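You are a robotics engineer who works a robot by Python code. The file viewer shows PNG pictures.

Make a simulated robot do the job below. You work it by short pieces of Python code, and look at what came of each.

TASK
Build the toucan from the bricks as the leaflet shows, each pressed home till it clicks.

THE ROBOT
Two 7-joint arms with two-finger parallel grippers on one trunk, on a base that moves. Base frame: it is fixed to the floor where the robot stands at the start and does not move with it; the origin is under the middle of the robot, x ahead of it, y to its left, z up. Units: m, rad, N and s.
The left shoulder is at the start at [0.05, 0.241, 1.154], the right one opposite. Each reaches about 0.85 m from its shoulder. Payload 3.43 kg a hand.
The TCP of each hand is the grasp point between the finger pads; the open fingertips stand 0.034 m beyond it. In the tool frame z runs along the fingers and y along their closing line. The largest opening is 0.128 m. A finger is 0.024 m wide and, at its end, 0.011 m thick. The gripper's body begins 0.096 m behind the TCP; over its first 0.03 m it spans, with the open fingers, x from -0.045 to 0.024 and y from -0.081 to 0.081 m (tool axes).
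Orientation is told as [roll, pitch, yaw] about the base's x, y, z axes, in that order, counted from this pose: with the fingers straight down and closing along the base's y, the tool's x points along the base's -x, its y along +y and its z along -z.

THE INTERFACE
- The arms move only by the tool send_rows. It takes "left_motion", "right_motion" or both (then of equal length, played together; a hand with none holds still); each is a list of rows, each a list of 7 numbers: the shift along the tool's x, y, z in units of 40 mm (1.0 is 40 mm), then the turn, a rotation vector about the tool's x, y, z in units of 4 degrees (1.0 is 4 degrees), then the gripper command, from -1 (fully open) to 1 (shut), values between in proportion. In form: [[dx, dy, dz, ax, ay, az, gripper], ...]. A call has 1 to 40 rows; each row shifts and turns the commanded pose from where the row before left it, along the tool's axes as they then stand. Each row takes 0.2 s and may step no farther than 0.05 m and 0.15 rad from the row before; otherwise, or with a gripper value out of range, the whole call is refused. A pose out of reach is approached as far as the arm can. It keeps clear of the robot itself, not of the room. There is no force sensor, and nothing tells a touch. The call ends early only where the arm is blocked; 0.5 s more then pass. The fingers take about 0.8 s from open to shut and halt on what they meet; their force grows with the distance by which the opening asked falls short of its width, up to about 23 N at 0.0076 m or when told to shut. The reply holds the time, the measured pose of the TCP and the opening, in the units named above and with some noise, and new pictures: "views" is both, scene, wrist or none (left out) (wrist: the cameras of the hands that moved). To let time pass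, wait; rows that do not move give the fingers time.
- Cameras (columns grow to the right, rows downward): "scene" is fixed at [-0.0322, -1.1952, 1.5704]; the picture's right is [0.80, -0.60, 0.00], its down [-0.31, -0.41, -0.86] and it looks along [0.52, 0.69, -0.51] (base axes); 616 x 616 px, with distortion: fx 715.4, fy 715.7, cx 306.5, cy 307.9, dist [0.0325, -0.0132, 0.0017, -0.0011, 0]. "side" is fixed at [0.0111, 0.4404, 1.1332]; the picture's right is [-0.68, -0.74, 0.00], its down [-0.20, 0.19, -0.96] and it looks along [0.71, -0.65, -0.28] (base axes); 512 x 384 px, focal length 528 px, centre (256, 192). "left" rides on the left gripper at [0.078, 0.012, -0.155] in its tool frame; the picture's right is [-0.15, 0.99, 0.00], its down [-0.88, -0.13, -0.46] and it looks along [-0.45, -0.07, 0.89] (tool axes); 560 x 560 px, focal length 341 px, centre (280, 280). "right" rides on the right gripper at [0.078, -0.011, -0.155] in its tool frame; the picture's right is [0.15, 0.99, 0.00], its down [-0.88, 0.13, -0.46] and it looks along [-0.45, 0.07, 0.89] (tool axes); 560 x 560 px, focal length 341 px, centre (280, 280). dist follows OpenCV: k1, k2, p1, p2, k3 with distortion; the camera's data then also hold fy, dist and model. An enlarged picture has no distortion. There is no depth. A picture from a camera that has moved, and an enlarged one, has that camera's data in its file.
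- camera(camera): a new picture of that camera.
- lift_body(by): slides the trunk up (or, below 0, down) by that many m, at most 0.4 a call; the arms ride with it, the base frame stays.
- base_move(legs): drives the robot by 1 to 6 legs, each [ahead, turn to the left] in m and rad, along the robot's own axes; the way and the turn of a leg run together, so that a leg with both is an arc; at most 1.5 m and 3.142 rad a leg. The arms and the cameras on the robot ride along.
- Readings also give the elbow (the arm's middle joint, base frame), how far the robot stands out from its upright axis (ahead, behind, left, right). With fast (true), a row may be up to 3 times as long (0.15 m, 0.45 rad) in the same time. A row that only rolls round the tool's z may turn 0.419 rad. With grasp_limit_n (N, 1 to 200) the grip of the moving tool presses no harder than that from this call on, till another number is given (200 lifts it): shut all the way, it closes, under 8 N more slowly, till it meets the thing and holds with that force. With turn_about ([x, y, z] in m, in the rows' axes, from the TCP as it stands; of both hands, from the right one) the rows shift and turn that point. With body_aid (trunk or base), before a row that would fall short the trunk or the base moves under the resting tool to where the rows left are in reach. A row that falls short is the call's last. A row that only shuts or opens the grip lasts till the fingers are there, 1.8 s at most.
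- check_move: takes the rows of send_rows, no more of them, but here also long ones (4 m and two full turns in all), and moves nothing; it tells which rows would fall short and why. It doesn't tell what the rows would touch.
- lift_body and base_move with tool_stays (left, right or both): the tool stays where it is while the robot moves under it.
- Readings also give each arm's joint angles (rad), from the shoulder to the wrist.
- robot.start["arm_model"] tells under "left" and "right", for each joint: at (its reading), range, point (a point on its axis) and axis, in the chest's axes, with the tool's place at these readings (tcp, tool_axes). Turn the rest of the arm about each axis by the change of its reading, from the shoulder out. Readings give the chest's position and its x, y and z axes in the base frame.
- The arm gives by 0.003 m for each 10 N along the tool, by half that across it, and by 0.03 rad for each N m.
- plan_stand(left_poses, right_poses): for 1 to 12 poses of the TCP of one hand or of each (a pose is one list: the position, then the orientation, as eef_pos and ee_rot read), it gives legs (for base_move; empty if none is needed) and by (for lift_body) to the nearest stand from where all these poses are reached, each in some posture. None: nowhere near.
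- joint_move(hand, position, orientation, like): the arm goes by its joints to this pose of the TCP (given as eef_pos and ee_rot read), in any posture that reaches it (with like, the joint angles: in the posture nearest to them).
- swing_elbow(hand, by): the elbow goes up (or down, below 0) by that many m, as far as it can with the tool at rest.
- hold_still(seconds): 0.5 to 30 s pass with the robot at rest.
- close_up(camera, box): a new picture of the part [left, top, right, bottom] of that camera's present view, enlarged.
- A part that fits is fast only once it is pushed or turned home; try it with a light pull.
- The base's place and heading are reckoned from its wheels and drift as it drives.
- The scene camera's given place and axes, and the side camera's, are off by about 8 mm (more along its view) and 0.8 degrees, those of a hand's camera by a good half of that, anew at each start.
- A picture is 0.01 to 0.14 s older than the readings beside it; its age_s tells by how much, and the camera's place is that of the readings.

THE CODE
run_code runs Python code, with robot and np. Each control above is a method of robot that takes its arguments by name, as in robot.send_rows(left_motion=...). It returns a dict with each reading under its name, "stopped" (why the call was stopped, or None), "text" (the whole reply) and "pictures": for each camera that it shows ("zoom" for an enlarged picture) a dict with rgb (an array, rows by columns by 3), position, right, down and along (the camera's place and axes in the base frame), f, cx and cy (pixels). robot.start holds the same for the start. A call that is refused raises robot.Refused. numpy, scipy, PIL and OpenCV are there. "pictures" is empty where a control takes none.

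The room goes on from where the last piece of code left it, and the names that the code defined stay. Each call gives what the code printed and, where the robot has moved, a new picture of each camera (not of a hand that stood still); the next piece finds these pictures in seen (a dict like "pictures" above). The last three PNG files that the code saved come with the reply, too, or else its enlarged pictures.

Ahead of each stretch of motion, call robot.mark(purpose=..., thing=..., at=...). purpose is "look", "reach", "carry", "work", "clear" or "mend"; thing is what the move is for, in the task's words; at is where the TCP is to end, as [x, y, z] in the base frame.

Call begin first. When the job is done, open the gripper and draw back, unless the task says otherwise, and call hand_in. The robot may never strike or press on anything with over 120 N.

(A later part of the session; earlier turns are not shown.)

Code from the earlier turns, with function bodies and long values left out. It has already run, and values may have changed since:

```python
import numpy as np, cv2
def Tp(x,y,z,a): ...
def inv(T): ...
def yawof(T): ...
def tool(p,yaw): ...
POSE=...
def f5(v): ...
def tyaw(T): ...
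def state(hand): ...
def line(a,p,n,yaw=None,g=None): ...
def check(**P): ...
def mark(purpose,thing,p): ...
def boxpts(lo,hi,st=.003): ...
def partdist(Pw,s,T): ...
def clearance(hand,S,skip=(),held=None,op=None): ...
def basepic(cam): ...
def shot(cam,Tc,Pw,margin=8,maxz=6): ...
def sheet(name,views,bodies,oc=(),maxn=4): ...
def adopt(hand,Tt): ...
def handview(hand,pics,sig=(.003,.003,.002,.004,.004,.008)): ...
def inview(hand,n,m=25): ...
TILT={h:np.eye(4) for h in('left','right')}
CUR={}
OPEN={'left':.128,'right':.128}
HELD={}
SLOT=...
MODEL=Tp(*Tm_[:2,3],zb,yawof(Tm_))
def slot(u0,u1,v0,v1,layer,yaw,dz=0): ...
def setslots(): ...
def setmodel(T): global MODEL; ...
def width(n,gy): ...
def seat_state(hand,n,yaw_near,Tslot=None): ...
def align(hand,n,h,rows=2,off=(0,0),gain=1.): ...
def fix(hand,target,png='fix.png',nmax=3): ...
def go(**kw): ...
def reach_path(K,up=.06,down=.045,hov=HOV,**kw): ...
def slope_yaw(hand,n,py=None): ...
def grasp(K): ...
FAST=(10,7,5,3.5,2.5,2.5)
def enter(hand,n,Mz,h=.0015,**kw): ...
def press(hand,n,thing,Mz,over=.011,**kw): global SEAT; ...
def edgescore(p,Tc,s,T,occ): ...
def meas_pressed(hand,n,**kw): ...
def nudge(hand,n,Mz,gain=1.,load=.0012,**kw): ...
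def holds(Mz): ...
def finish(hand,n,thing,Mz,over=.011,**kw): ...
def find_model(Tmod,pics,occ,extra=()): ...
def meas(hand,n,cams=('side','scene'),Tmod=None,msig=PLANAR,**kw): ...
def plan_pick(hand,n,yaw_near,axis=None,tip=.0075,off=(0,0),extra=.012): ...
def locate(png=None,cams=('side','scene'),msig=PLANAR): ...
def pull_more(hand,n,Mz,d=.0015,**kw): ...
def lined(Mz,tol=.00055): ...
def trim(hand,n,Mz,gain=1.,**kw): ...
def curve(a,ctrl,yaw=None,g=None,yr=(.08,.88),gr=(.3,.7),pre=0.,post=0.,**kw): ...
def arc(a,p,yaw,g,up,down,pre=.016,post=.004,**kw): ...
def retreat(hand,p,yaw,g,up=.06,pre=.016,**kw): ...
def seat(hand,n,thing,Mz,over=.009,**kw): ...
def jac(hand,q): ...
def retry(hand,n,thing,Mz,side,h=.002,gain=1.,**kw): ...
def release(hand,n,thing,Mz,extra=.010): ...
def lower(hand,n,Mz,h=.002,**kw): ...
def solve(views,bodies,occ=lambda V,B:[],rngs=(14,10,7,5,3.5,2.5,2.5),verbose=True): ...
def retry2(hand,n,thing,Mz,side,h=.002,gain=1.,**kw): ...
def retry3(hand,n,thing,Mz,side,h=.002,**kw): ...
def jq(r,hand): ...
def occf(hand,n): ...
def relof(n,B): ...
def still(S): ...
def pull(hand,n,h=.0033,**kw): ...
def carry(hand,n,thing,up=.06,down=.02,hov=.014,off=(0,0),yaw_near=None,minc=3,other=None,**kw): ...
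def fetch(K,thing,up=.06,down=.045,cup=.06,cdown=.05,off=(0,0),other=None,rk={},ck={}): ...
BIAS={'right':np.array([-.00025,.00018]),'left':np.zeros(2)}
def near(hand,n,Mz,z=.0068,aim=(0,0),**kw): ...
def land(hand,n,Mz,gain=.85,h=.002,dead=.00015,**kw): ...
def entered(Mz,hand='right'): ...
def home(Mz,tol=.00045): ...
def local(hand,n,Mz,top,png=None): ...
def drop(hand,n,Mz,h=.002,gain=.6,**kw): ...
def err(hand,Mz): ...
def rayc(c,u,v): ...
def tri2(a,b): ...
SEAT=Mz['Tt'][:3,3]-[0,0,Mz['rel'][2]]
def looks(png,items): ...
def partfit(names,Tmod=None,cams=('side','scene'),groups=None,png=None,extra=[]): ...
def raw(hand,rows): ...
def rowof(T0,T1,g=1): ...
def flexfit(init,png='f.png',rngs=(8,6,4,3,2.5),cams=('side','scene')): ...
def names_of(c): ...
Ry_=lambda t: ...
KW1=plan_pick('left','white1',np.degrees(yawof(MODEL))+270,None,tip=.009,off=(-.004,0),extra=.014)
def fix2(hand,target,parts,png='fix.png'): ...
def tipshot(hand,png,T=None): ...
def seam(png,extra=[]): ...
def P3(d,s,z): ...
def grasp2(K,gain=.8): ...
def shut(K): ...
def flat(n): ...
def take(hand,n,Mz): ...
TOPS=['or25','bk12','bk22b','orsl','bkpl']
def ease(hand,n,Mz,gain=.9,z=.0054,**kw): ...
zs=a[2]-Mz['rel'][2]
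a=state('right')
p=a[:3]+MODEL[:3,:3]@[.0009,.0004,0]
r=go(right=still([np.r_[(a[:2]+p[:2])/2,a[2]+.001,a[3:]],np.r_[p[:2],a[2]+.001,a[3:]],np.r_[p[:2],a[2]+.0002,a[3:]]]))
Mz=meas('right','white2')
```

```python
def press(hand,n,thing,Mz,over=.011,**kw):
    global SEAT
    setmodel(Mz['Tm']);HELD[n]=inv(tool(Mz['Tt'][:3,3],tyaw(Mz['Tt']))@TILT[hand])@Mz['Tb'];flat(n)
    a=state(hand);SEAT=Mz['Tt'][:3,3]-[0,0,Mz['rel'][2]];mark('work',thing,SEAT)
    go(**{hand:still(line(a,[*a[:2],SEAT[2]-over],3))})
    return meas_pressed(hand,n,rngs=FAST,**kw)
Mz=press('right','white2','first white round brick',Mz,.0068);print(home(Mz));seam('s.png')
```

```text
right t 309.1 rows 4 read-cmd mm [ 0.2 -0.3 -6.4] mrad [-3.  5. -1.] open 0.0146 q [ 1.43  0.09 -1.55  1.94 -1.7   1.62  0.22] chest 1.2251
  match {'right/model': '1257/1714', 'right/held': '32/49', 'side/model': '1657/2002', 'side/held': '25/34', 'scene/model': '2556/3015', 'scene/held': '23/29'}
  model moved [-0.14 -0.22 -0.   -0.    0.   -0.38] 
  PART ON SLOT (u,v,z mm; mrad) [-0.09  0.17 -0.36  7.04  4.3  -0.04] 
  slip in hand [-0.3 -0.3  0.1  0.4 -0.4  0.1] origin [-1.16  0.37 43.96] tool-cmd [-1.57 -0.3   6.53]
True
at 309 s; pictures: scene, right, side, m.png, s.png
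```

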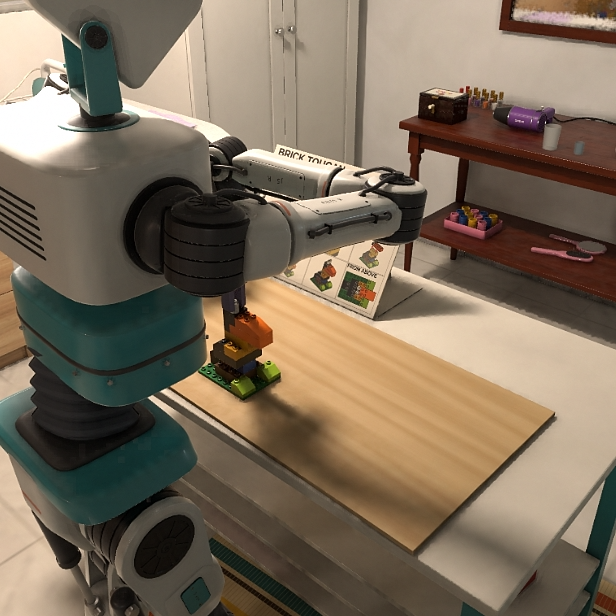

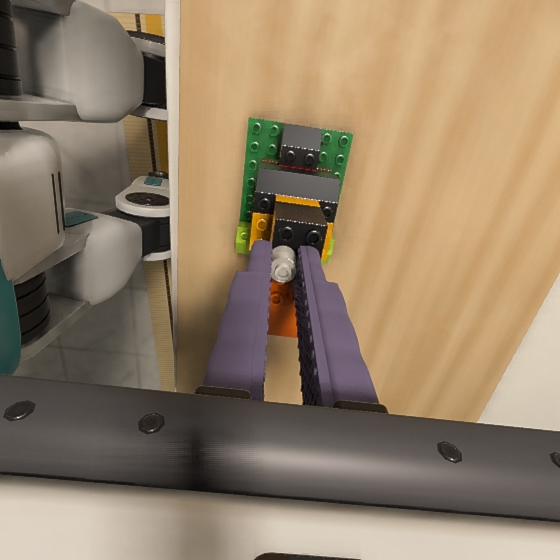

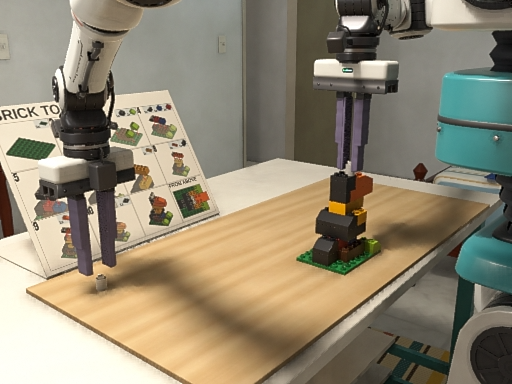

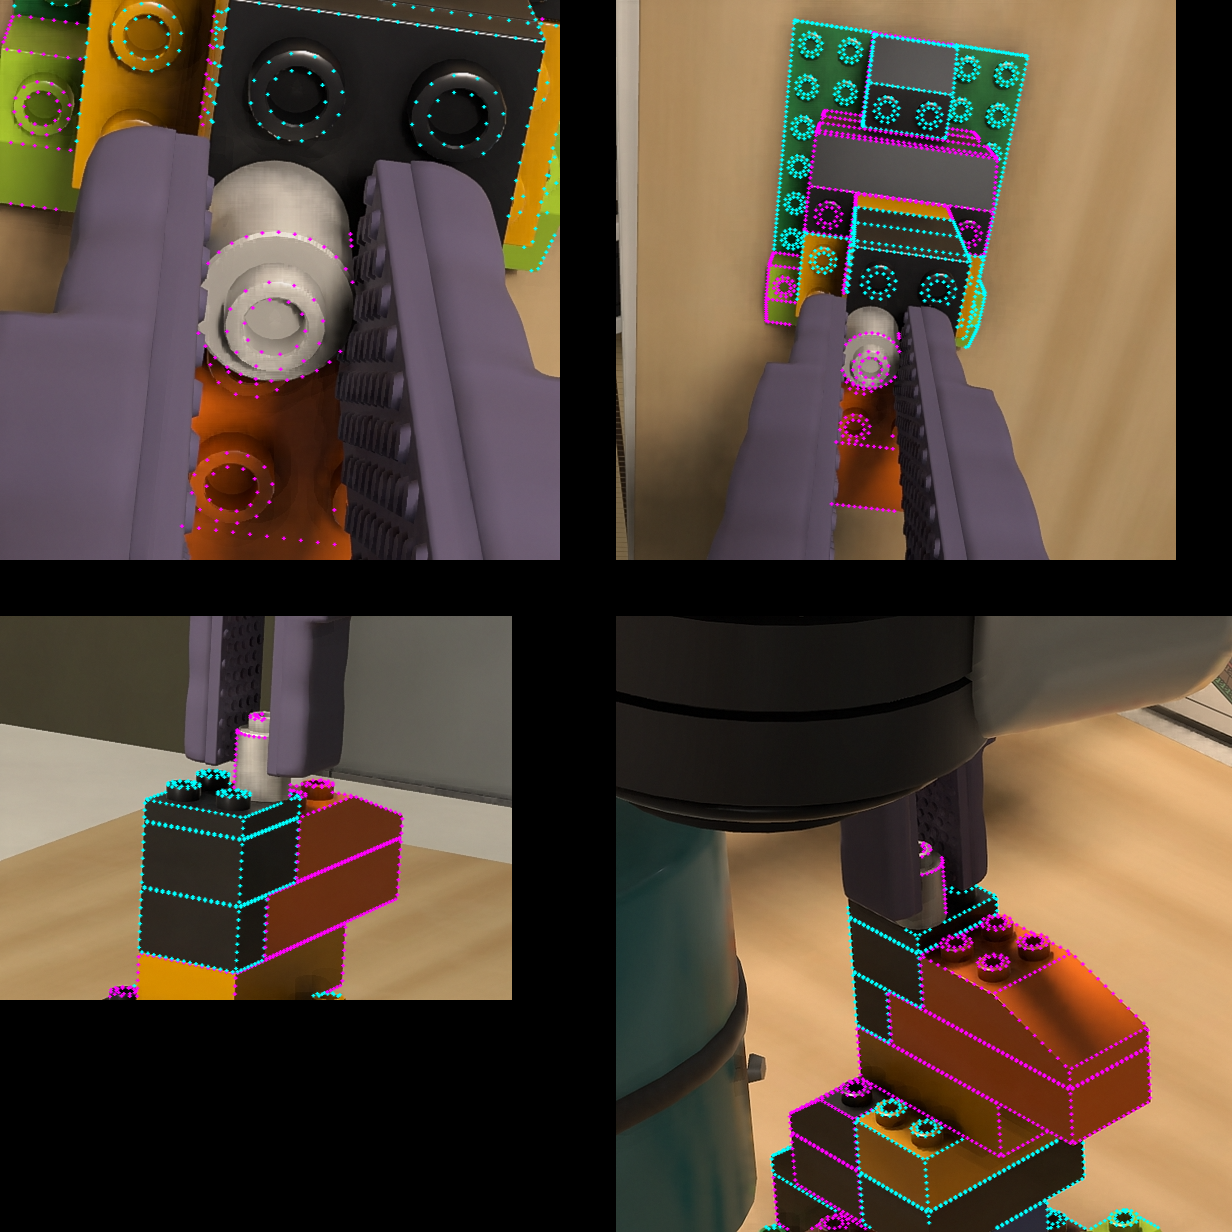

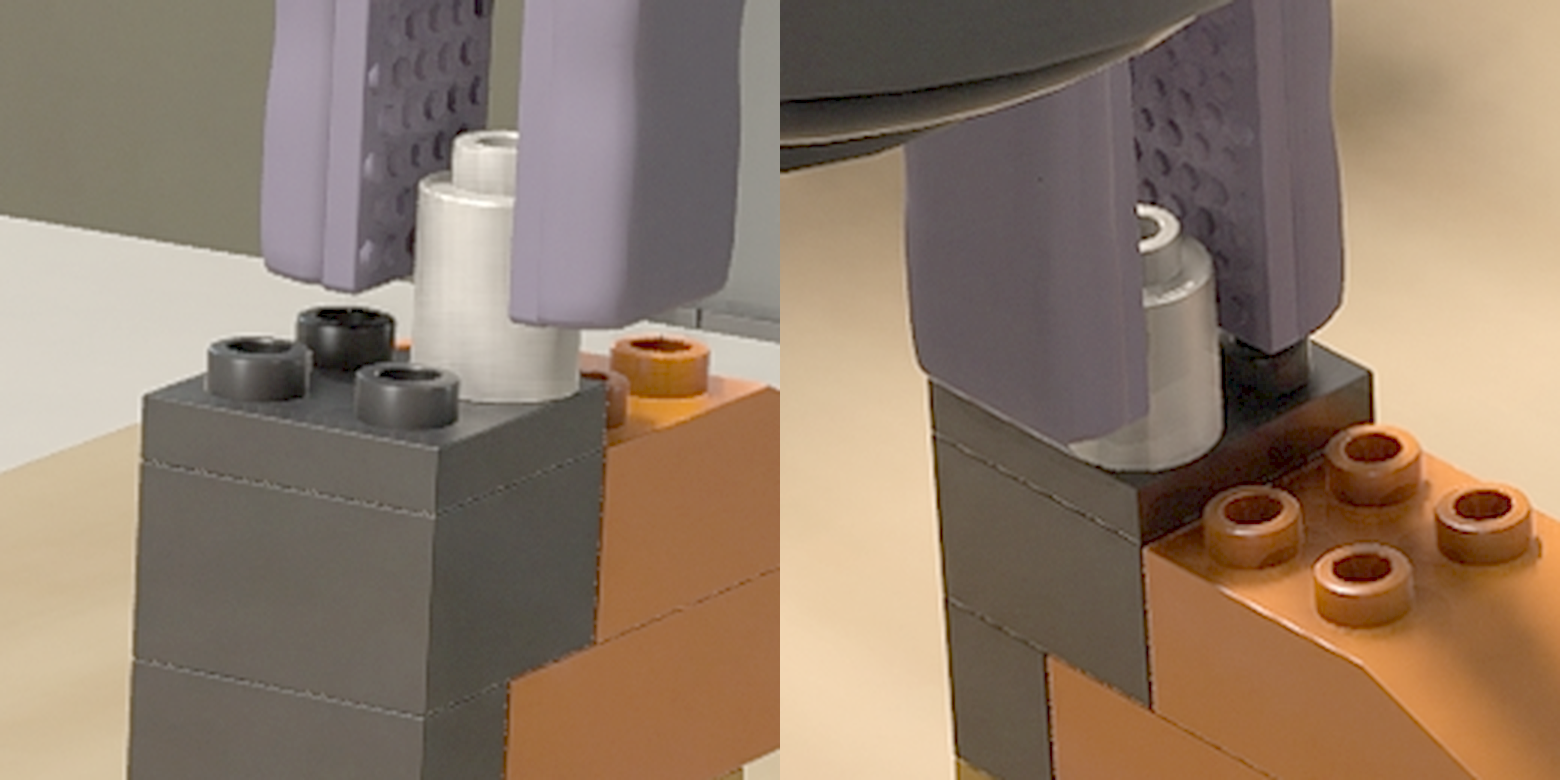

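```python
setmodel(Mz['Tm']);Mz=pull('right','white2',h=.0028);Mz['n']='white2';print(holds(Mz));seam('s.png')
```

```text
right t 310.2 rows 4 read-cmd mm [-0.  -0.5  0.1] mrad [ 0.  3. -3.] open 0.0146 q [ 1.43  0.09 -1.55  1.94 -1.7   1.63  0.22] chest 1.2249
  match {'right/model': '1325/1683', 'right/held': '46/63', 'side/model': '1592/1970', 'side/held': '38/45', 'scene/model': '2599/2996', 'scene/held': '42/42'}
  model moved [  0.53  -3.12   1.26 -20.09   0.24  -2.35] 
  PART ON SLOT (u,v,z mm; mrad) [-0.    0.13  0.09 21.59  3.15  0.83] 
  slip in hand [-0.2 -0.3 -0.1  2.3 -1.3  1.1] origin [-1.11  0.32 43.73] tool-cmd [ 0.97 -0.16 -1.46]
True
at 310 s; pictures: scene, side, m.png, s.png
```

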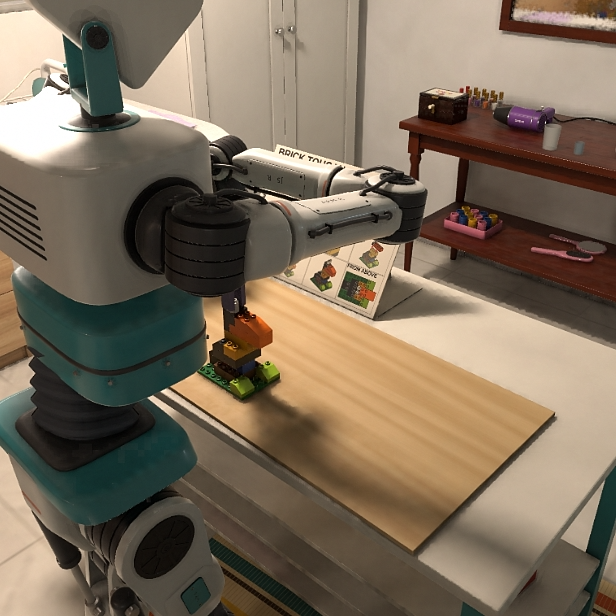

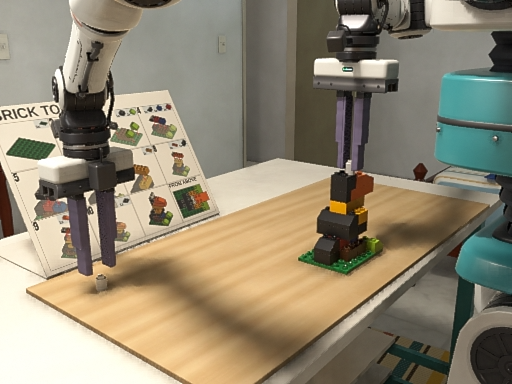

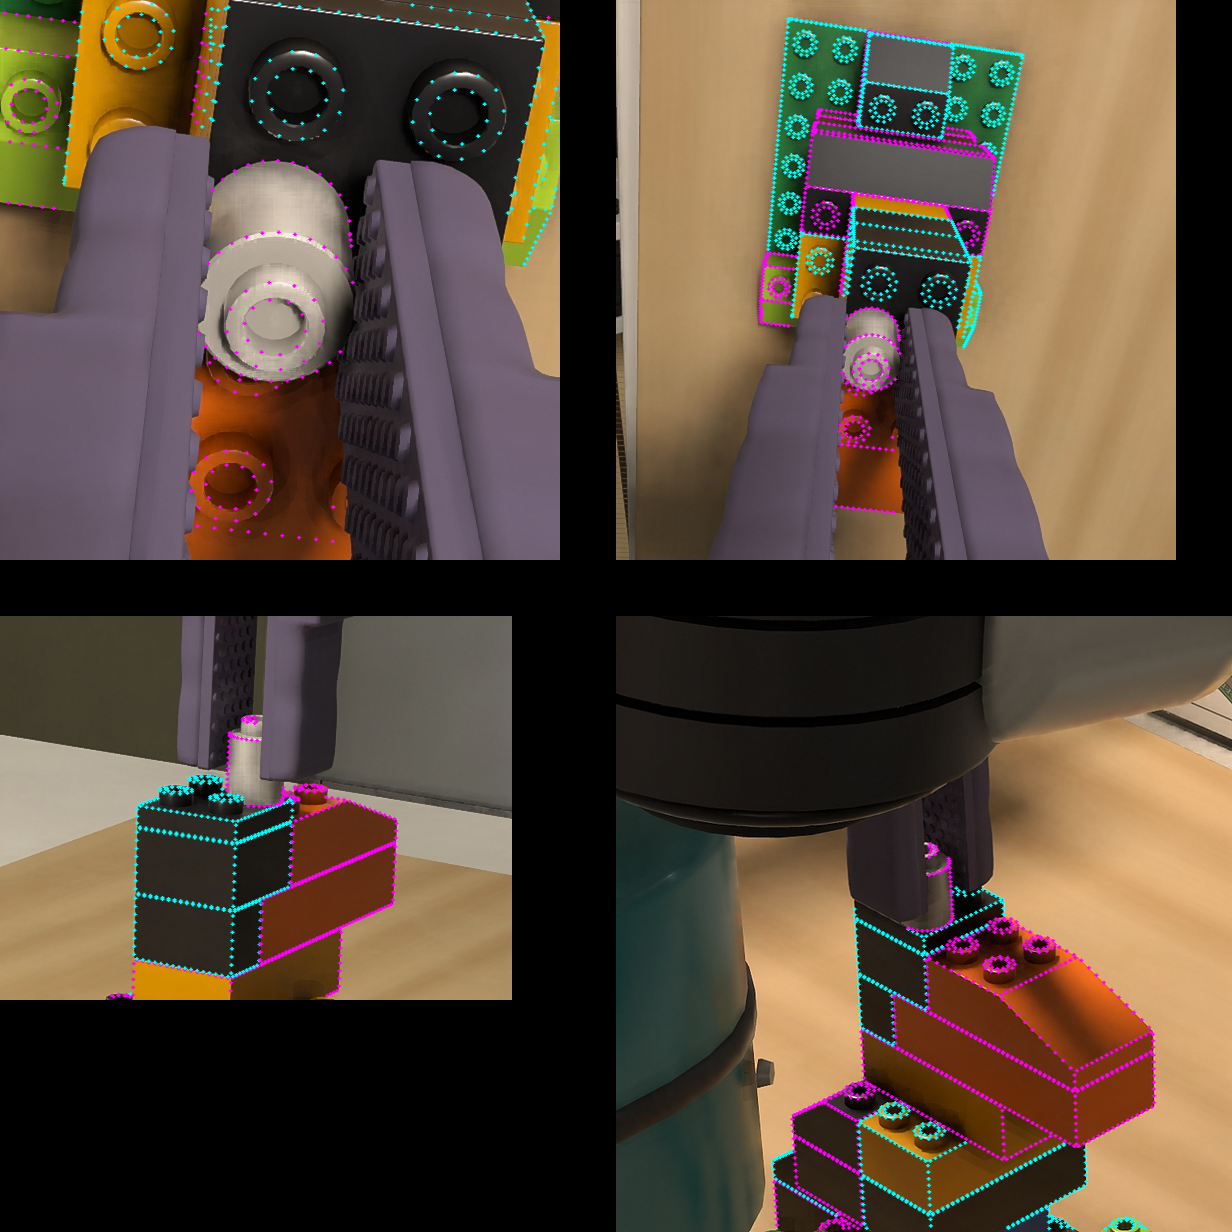

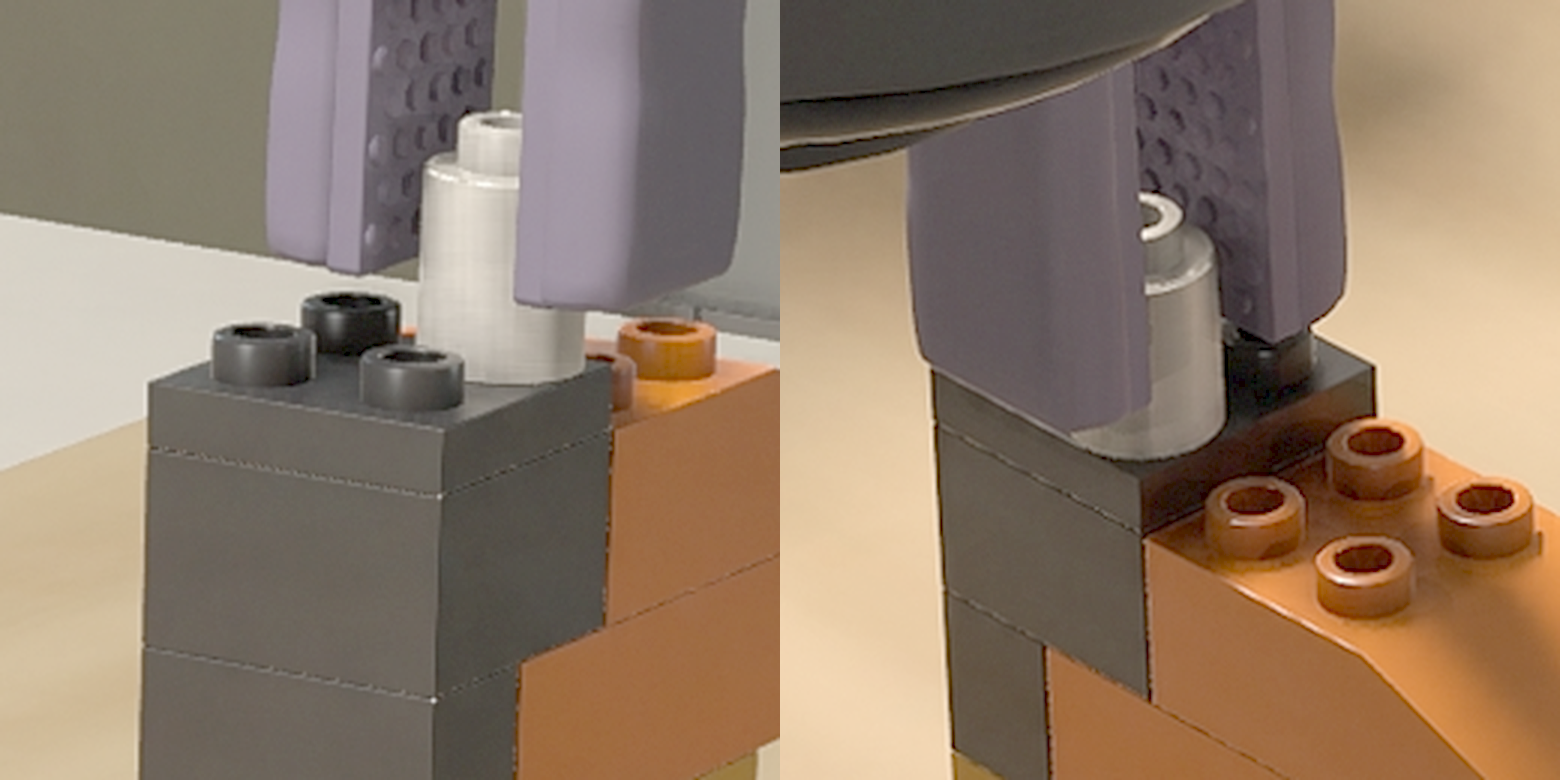

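```python
def setdown(hand,n,thing,Mz,over=.005):
    global SEAT
    Tm_=Mz['Tm'];flatM=Tp(Tm_[0,3],Tm_[1,3],MODEL[2,3],yawof(Tm_));d=(flatM@SLOT[n])[:3,3]-(Tm_@SLOT[n])[:3,3];print('  follow',(MODEL[:3,:3].T@d*1e3).round(2))
    a=state(hand);p=a[:2]+d[:2];mark('work',thing,[*p,SEAT[2]])
    go(**{hand:still([np.r_[a[:2]+.5*d[:2],SEAT[2]+.0012,a[3:]],np.r_[p,SEAT[2]-.0006,a[3:]],np.r_[p,SEAT[2]-over*.6,a[3:]],np.r_[p,SEAT[2]-over,a[3:]]])})
    setmodel(flatM);return meas(hand,n)
Mz=setdown('right','white2','first white round brick',Mz);print(home(Mz));seam('s.png')
```

```text
follow [-0.04 -2.96 -1.39]
right t 311.4 rows 5 read-cmd mm [ 0.4 -0.8 -4. ] mrad [-1.  4. -1.] open 0.0146 q [ 1.43  0.09 -1.55  1.95 -1.7   1.62  0.23] chest 1.2237
  match {'right/model': '1249/1711', 'right/held': '33/49', 'side/model': '1679/2008', 'side/held': '26/34', 'scene/model': '2499/2951', 'scene/held': '21/29'}
  model moved [ 0.31  0.46  0.   -0.    0.   -0.49] 
  PART ON SLOT (u,v,z mm; mrad) [-0.07  0.16 -0.31  5.43  2.93  0.77] 
  slip in hand [-0.3 -0.2  0.   2.7 -1.2  1.4] origin [-1.18  0.34 43.89] tool-cmd [-1.19 -1.09  4.72]
True
at 311 s; pictures: scene, side, m.png, s.png
```

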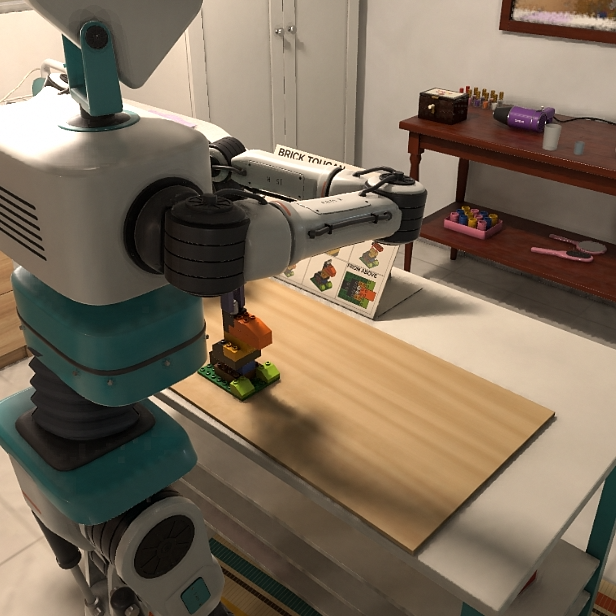

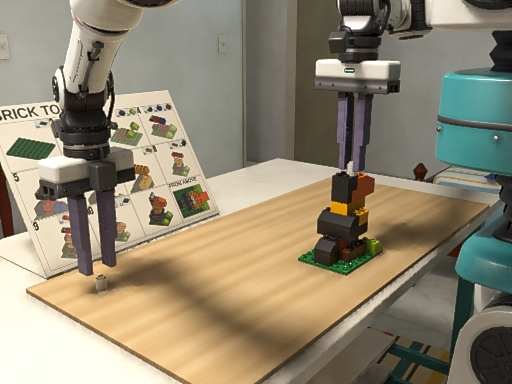

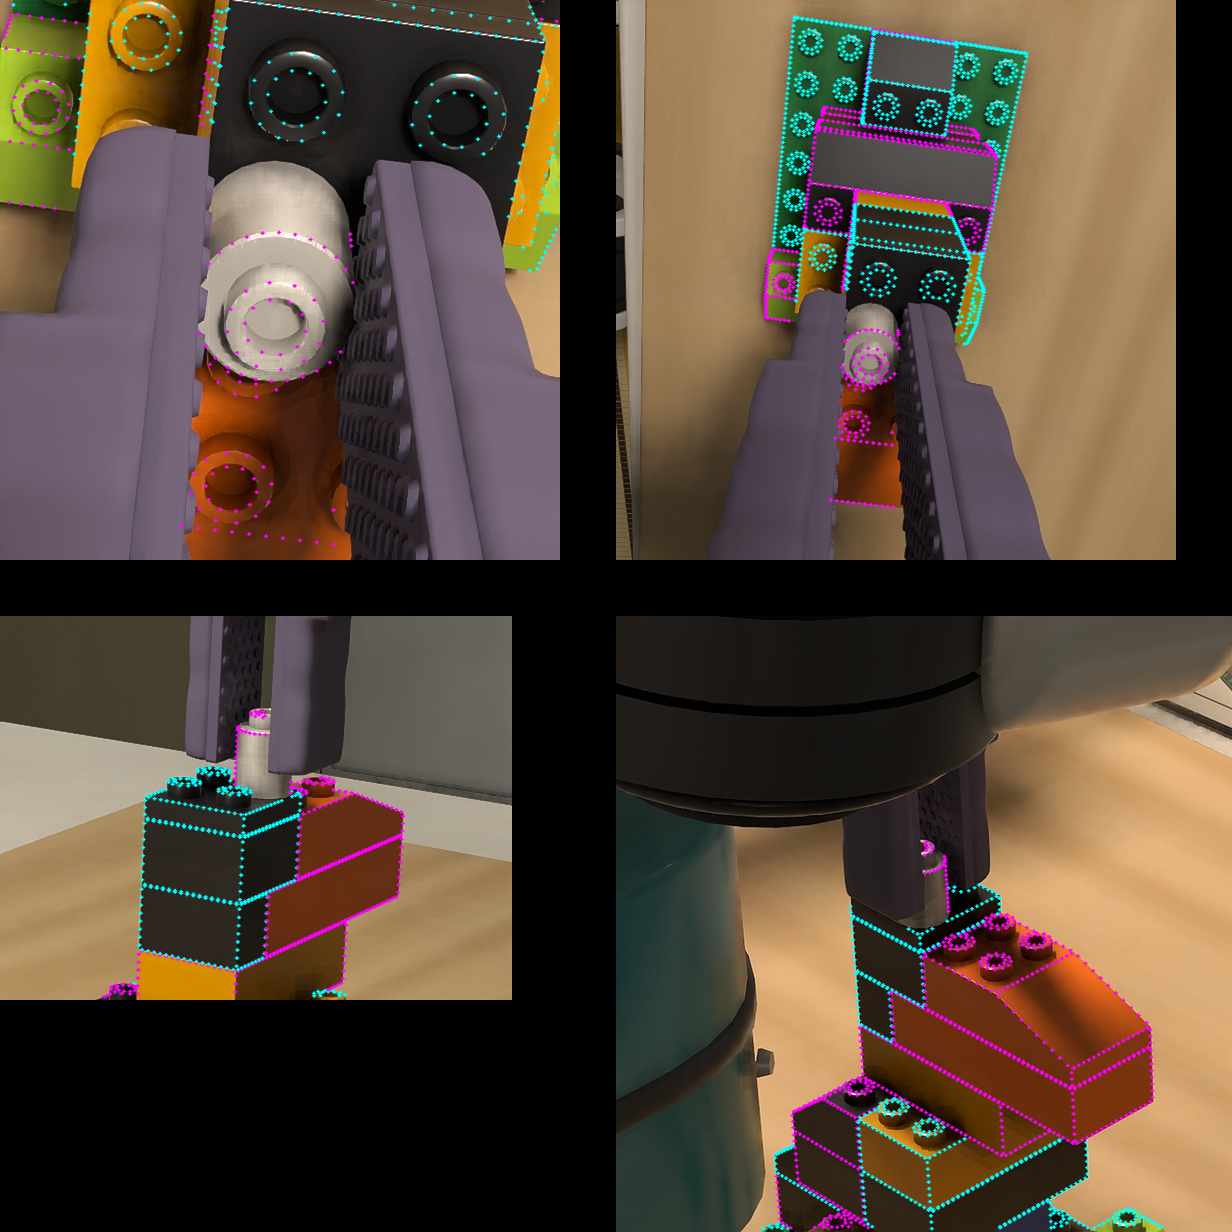

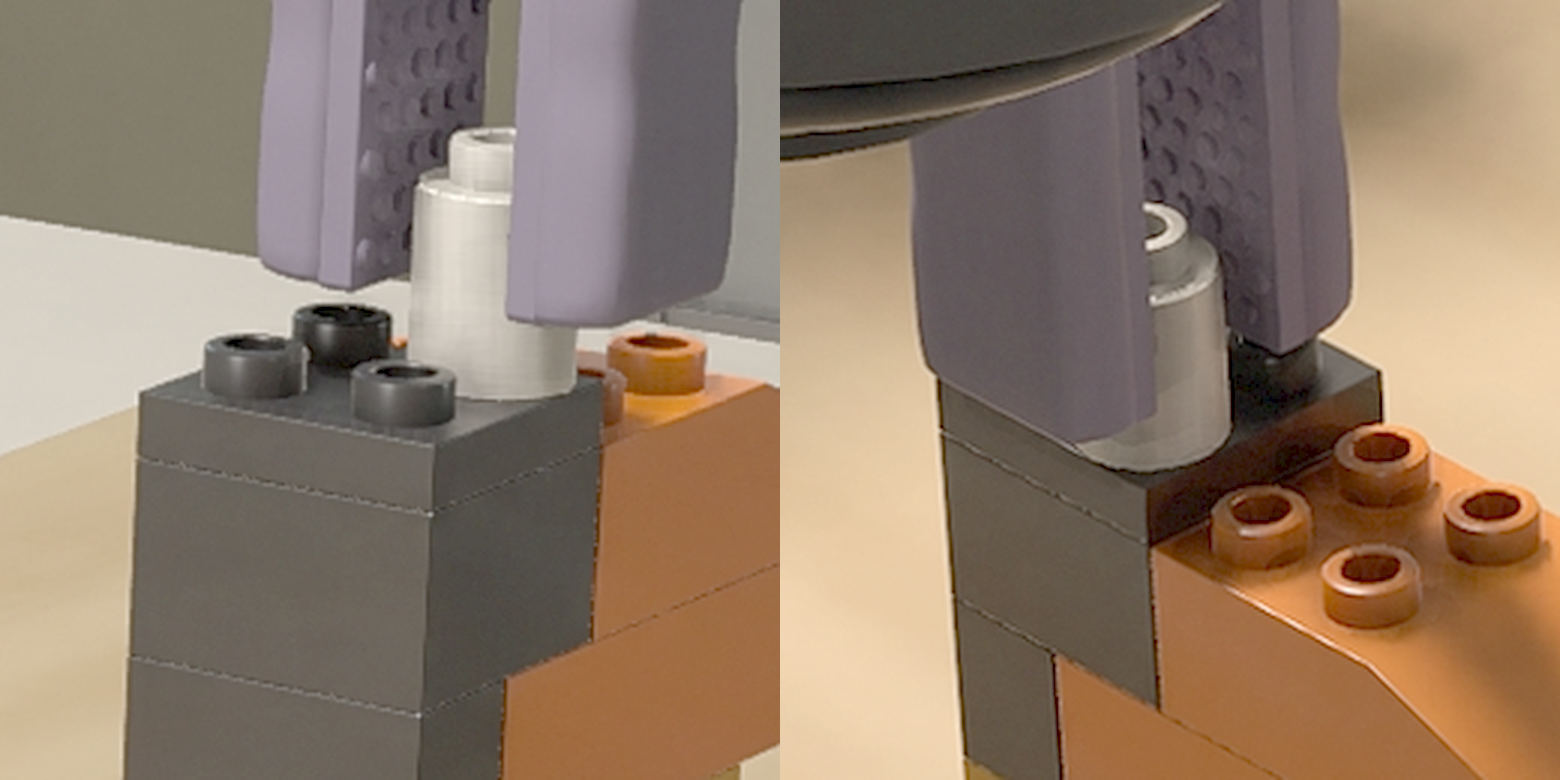

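```python
setmodel(Mz['Tm']);release('right','white2','first white round brick',Mz)
fix('left','white1');K=KW1;a=state('left');pg=np.r_[a[:2]+.8*(K['p'][:2]-a[:2]),K['p'][2]]
SL=still(curve(a,[[*pg[:2],a[2]-.003],[*pg[:2],a[2]-.008],pg],yaw=K['yaw'],g=K['g'],yr=(0,.5),vmax=.012))
SR=retreat('right',P3(.64,-.66,.98),np.radians(-78),-1,up=.045,pre=.018)
SL=np.vstack([np.tile(a,(max(0,len(SR)-len(SL)),1)),SL]);t=check(left=SL,right=SR);print(len(SL),len(SR),t[:300],clearance('left',SL));assert 'every row' in t
assert all(v[0]>3 for v in clearance('right',SR).values())
mark('reach','second white round brick',K['p']);go(left=SL,right=SR)
fix('left','white1');e=(inv(CUR['left'])@POSE['white1'])[:3,3];print((e*1e3).round(2));tipshot('left','t.png')
```

```text
located: moved [-1.    0.19  0.   -0.    0.    0.01] at [ 0.4996 -0.32  ] [[1654, 2200], [1870, 2127]]
  match {'left/white1': '50/95'}
  tool seen-cmd mm [ 1.62 -0.48  0.13] mrad [-0.   0.1 -0. ]
retreat 13 {'white2': (4.8, 0), 'orsl': (11.5, 0), 'bk22b': (11.5, 0), 'bkpl': (5.1, 0)}
13 13 every row is in reach {'white1': (7.2, 10)}
left t 315.7 rows 13 read-cmd mm [-0.8 -1.9  0.6] mrad [-2. -4.  2.] open 0.0297 q [ 1.51  0.89 -2.09  1.26 -1.42  1.02  0.38] chest 1.2257
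right t 315.7 rows 13 read-cmd mm [2.4 3.1 1.6] mrad [-1.  2. -4.] open 0.128 q [ 1.44  0.97 -1.45  1.8  -1.64  1.6  -0.86] chest 1.2257
  match {'left/white1': '61/95'}
  tool seen-cmd mm [-1.   -0.83  0.32] mrad [-0.1 -0.   0. ]
[-3.32  0.92 42.68]
at 316 s; pictures: scene, right, left, side, fix.png, t.png
```

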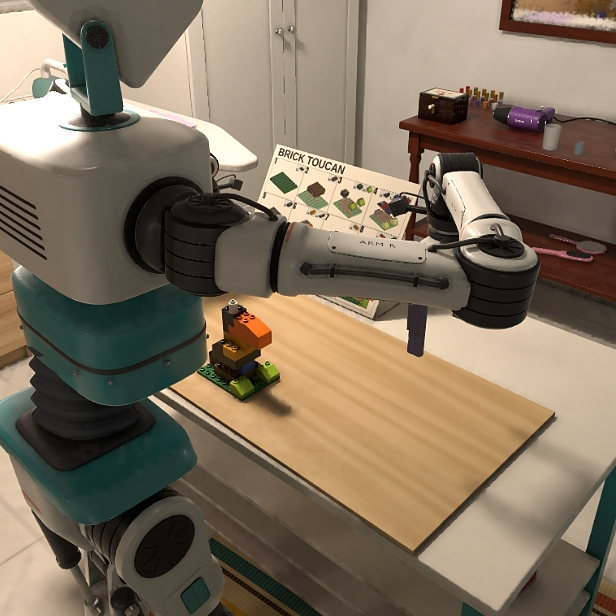

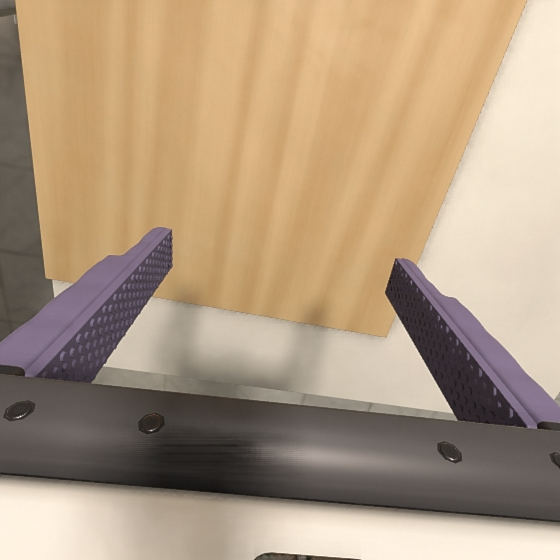

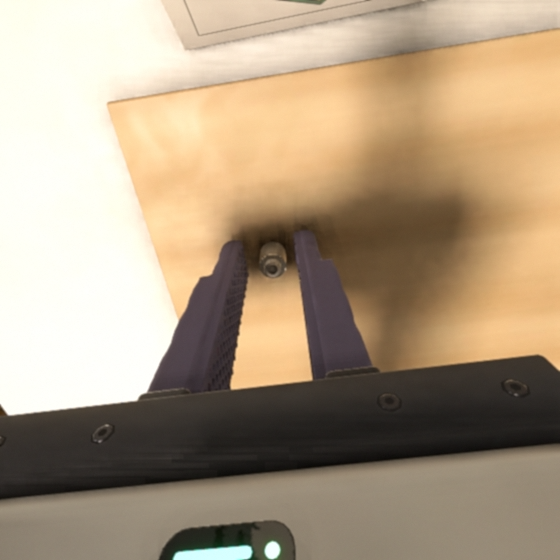

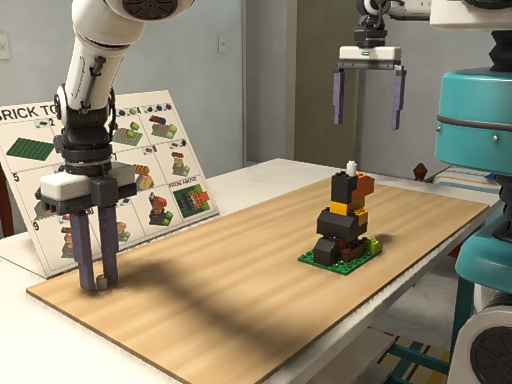

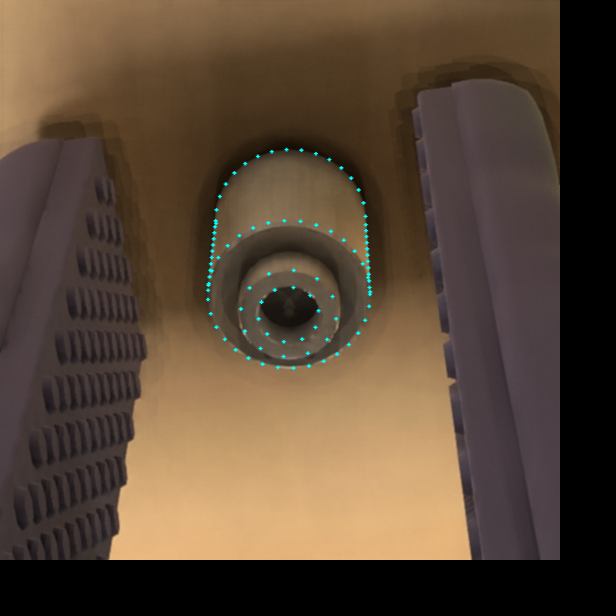

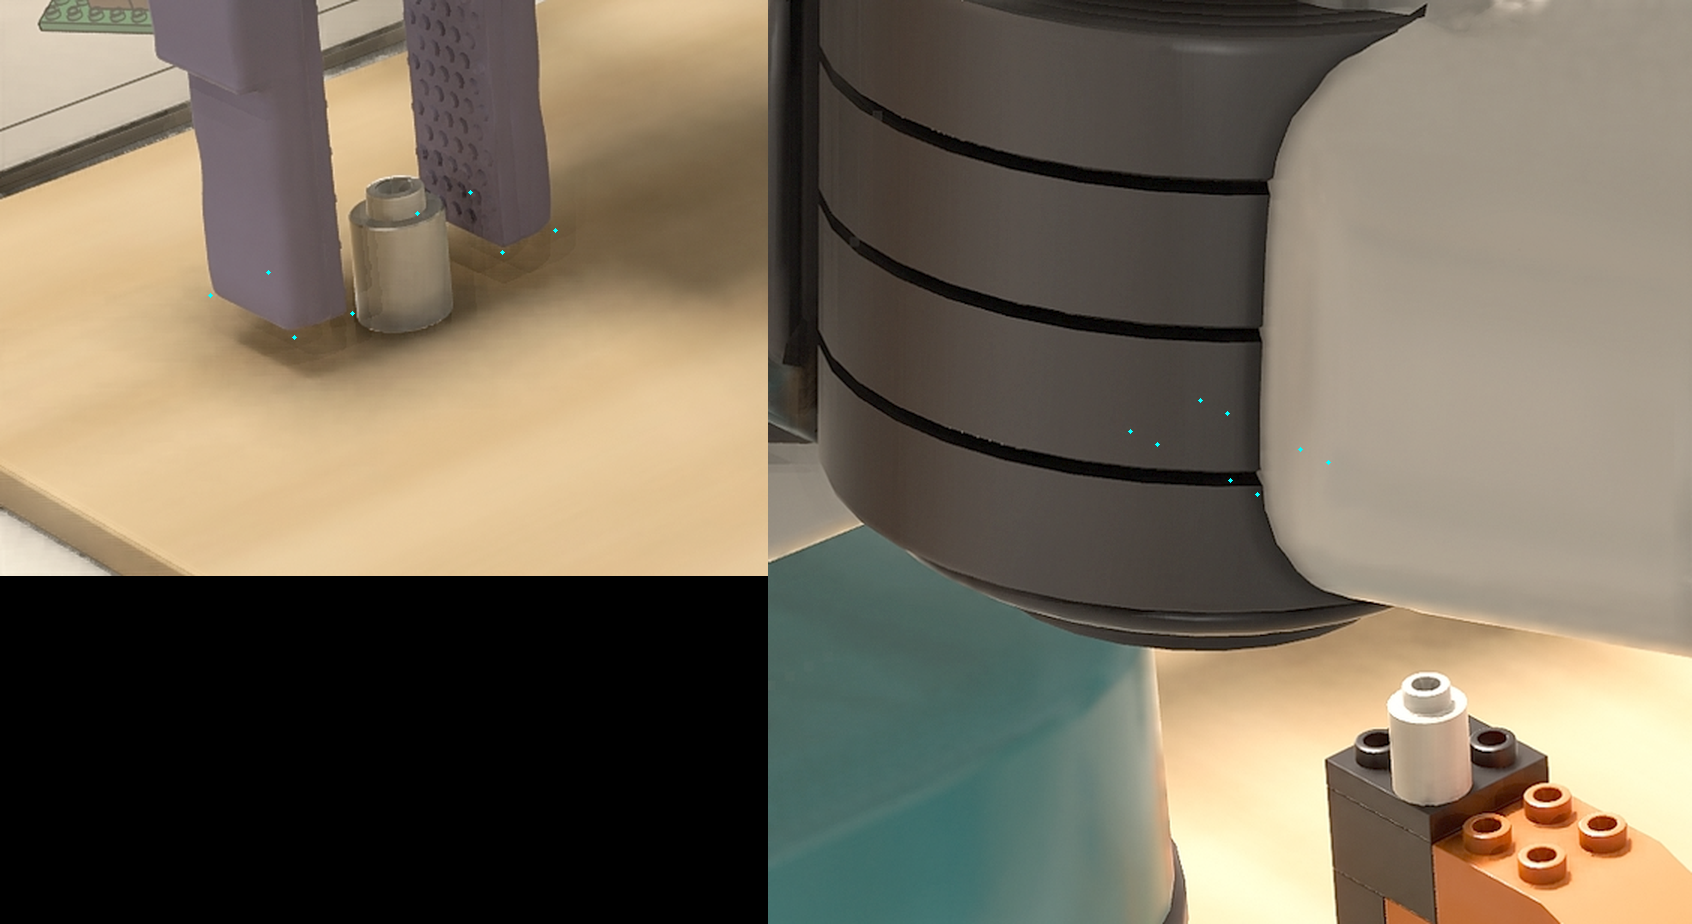

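```python
shut(K);HELD['white1'][2,3]+=.0007;print(HELD['white1'][:3,3]*1e3)
carry('left','white1','second white round brick',up=.15,down=.025,off=(0,.005),yaw_near=yawof(MODEL)+1.5*np.pi);Mz=meas('left','white1')
```

```text
left t 316.4 rows 1 read-cmd mm [ 0.3 -1.2  0.8] mrad [-2. -4.  2.] open 0.0146 q [ 1.51  0.89 -2.09  1.26 -1.42  1.02  0.38] chest 1.2256
[-3.3241  0.1    43.3797]
18 every row is in reach {'white2': (5.6, 16), 'bkpl': (9.8, 17)} turn 0
left t 320.3 rows 18 read-cmd mm [-2.5  0.9  0.7] mrad [ 3. -1.  6.] open 0.0146 q [ 1.88  0.34 -1.92  2.13 -1.44  1.22  1.75] chest 1.2261
  match {'left/model': '1288/1668', 'left/held': '42/63', 'side/model': '1469/1952', 'side/held': '34/43', 'scene/model': '2306/2831', 'scene/held': '21/40'}
  model moved [ 0.11  0.01  0.   -0.    0.   -0.12] 
  PART ON SLOT (u,v,z mm; mrad) [    0.67     3.15    15.68    -1.06     3.29 -1573.37] 
  slip in hand [ 0.1 -0.1 -1.6  1.   2.  -0.6] origin [-3.16  0.01 41.75] tool-cmd [-1.81 -1.23  0.04]
at 320 s; pictures: scene, left, side, m.png
```

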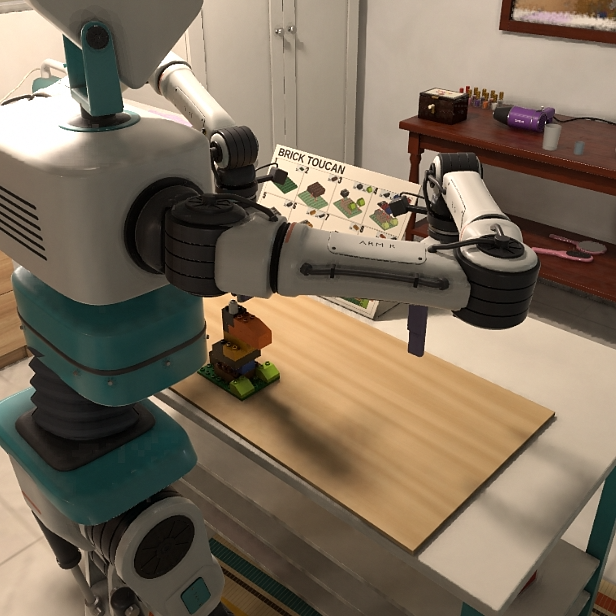

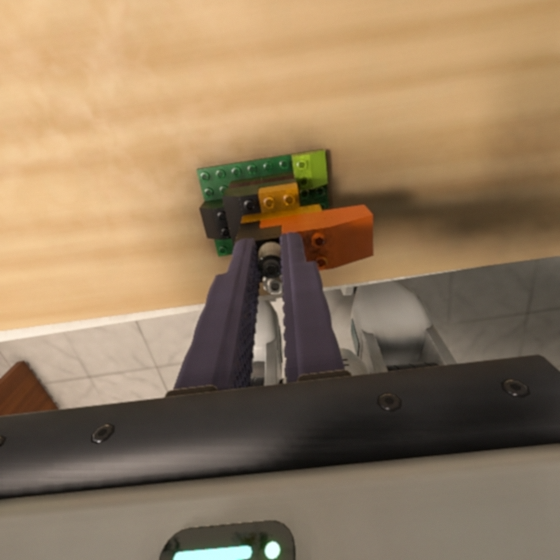

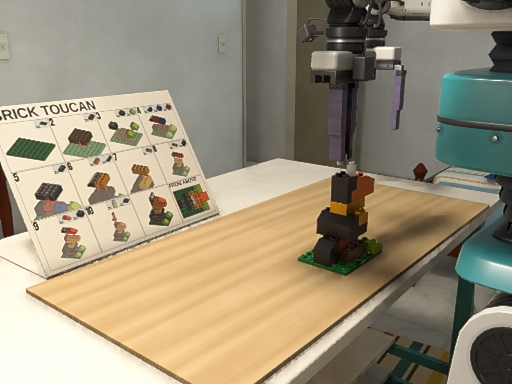

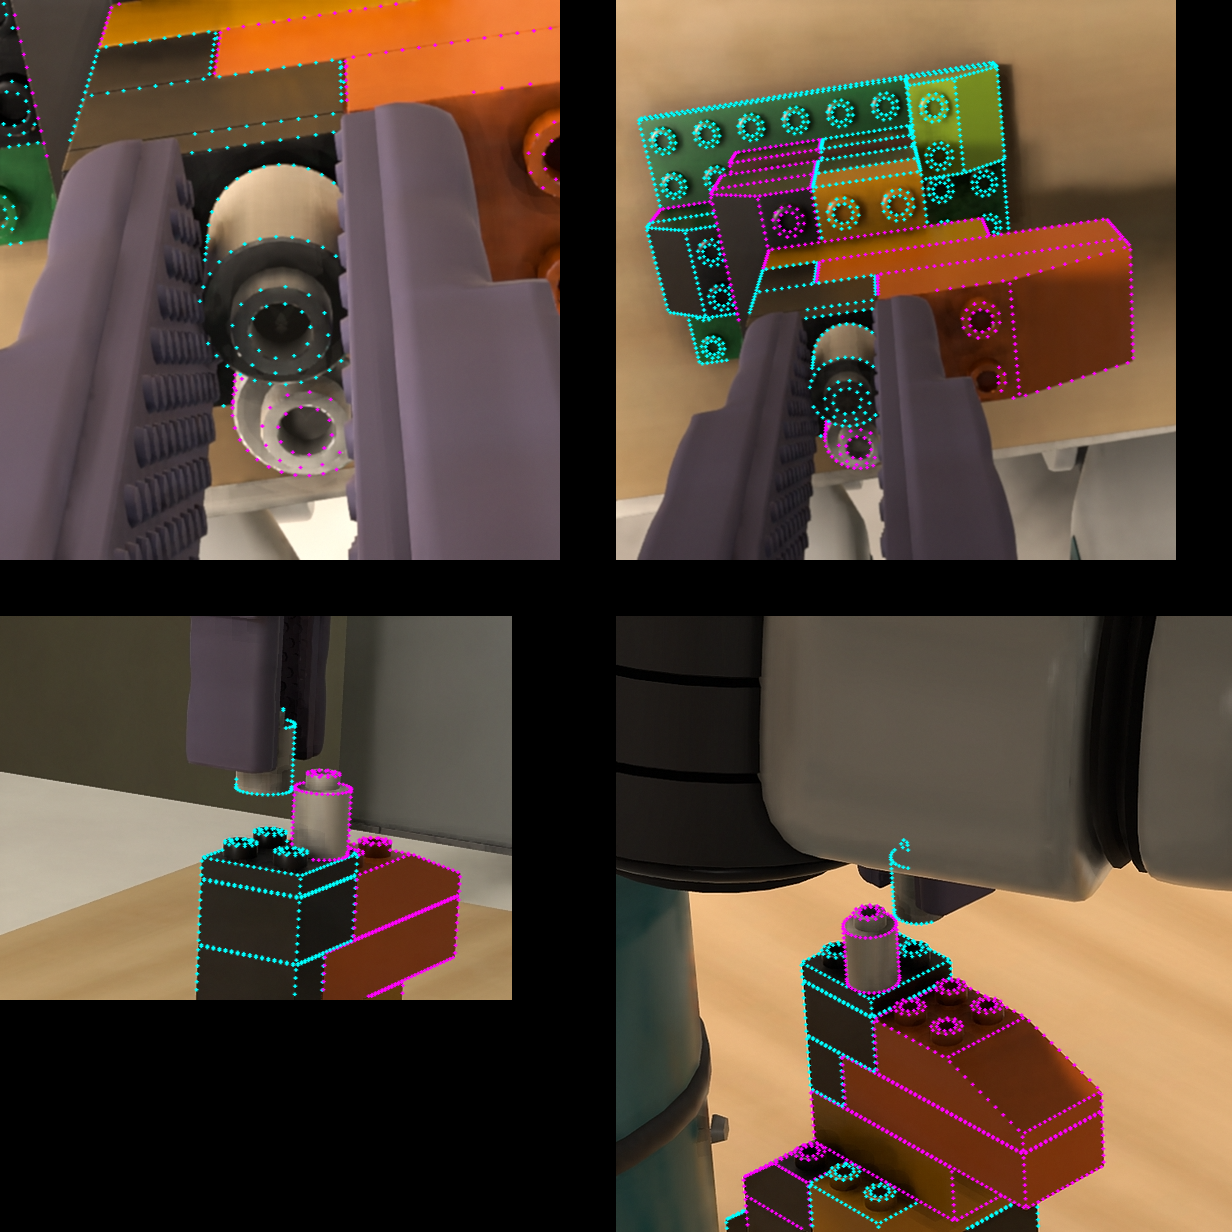

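```python
thing='second white round brick'
print(BIAS, (Mz['rel']*1e3).round(2), state('left'), OPEN)
pp,yy=seat_state('left','white1',state('left')[3])
mark('carry',thing,pp)
Mz=near('left','white1',Mz,z=.0054,aim=(0,.0003))
r_=local('left','white1',Mz,TOPS+['white2'],png='loc.png'); print('err',err('left',Mz))
```

```text
{'right': array([0.0001, 0.0001]), 'left': array([0.0001, 0.0001])} [    0.67     3.15    15.68    -1.06     3.29 -1573.37] [ 0.5591 -0.2471  0.976   3.2883  1.    ] {'left': 0.0146, 'right': 0.128}
  tool seen-cmd mm [-1.98  0.96 -0.04] mrad [ 1.8 -0.6  3.3]
left t 321.2 rows 3 read-cmd mm [ 1.3 -1.3  1.3] mrad [ 5. -1.  3.] open 0.0146 q [ 1.86  0.33 -1.93  2.13 -1.47  1.21  1.77] chest 1.2261
   [ 1.864  0.333 -1.934  2.133 -1.468  1.208  1.768]
  match {'left/model': '1294/1658', 'left/held': '47/70', 'side/model': '1553/2021', 'side/held': '26/30', 'scene/model': '2373/2889', 'scene/held': '23/27'}
  model moved [-0.05 -0.02  0.   -0.    0.    0.08] 
  PART ON SLOT (u,v,z mm; mrad) [    0.03     0.89     4.58    -1.55     4.58 -1572.74] 
  slip in hand [-0.1  0.2  0.1  1.2  1.6 -0.6] origin [-3.22  0.04 41.83] tool-cmd [ 0.53  0.19 -0.73]
  top vs model [ 0.21  0.13  0.12 -0.89  2.42 -0.94]  part on top [   -0.05     0.83     4.43     0.8      3.59 -1571.81] {'left': '333/467', 'side': '397/563', 'scene': '794/948'}
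err 0.0008470690369358481
at 321 s; pictures: scene, left, side, m.png, loc.png
```

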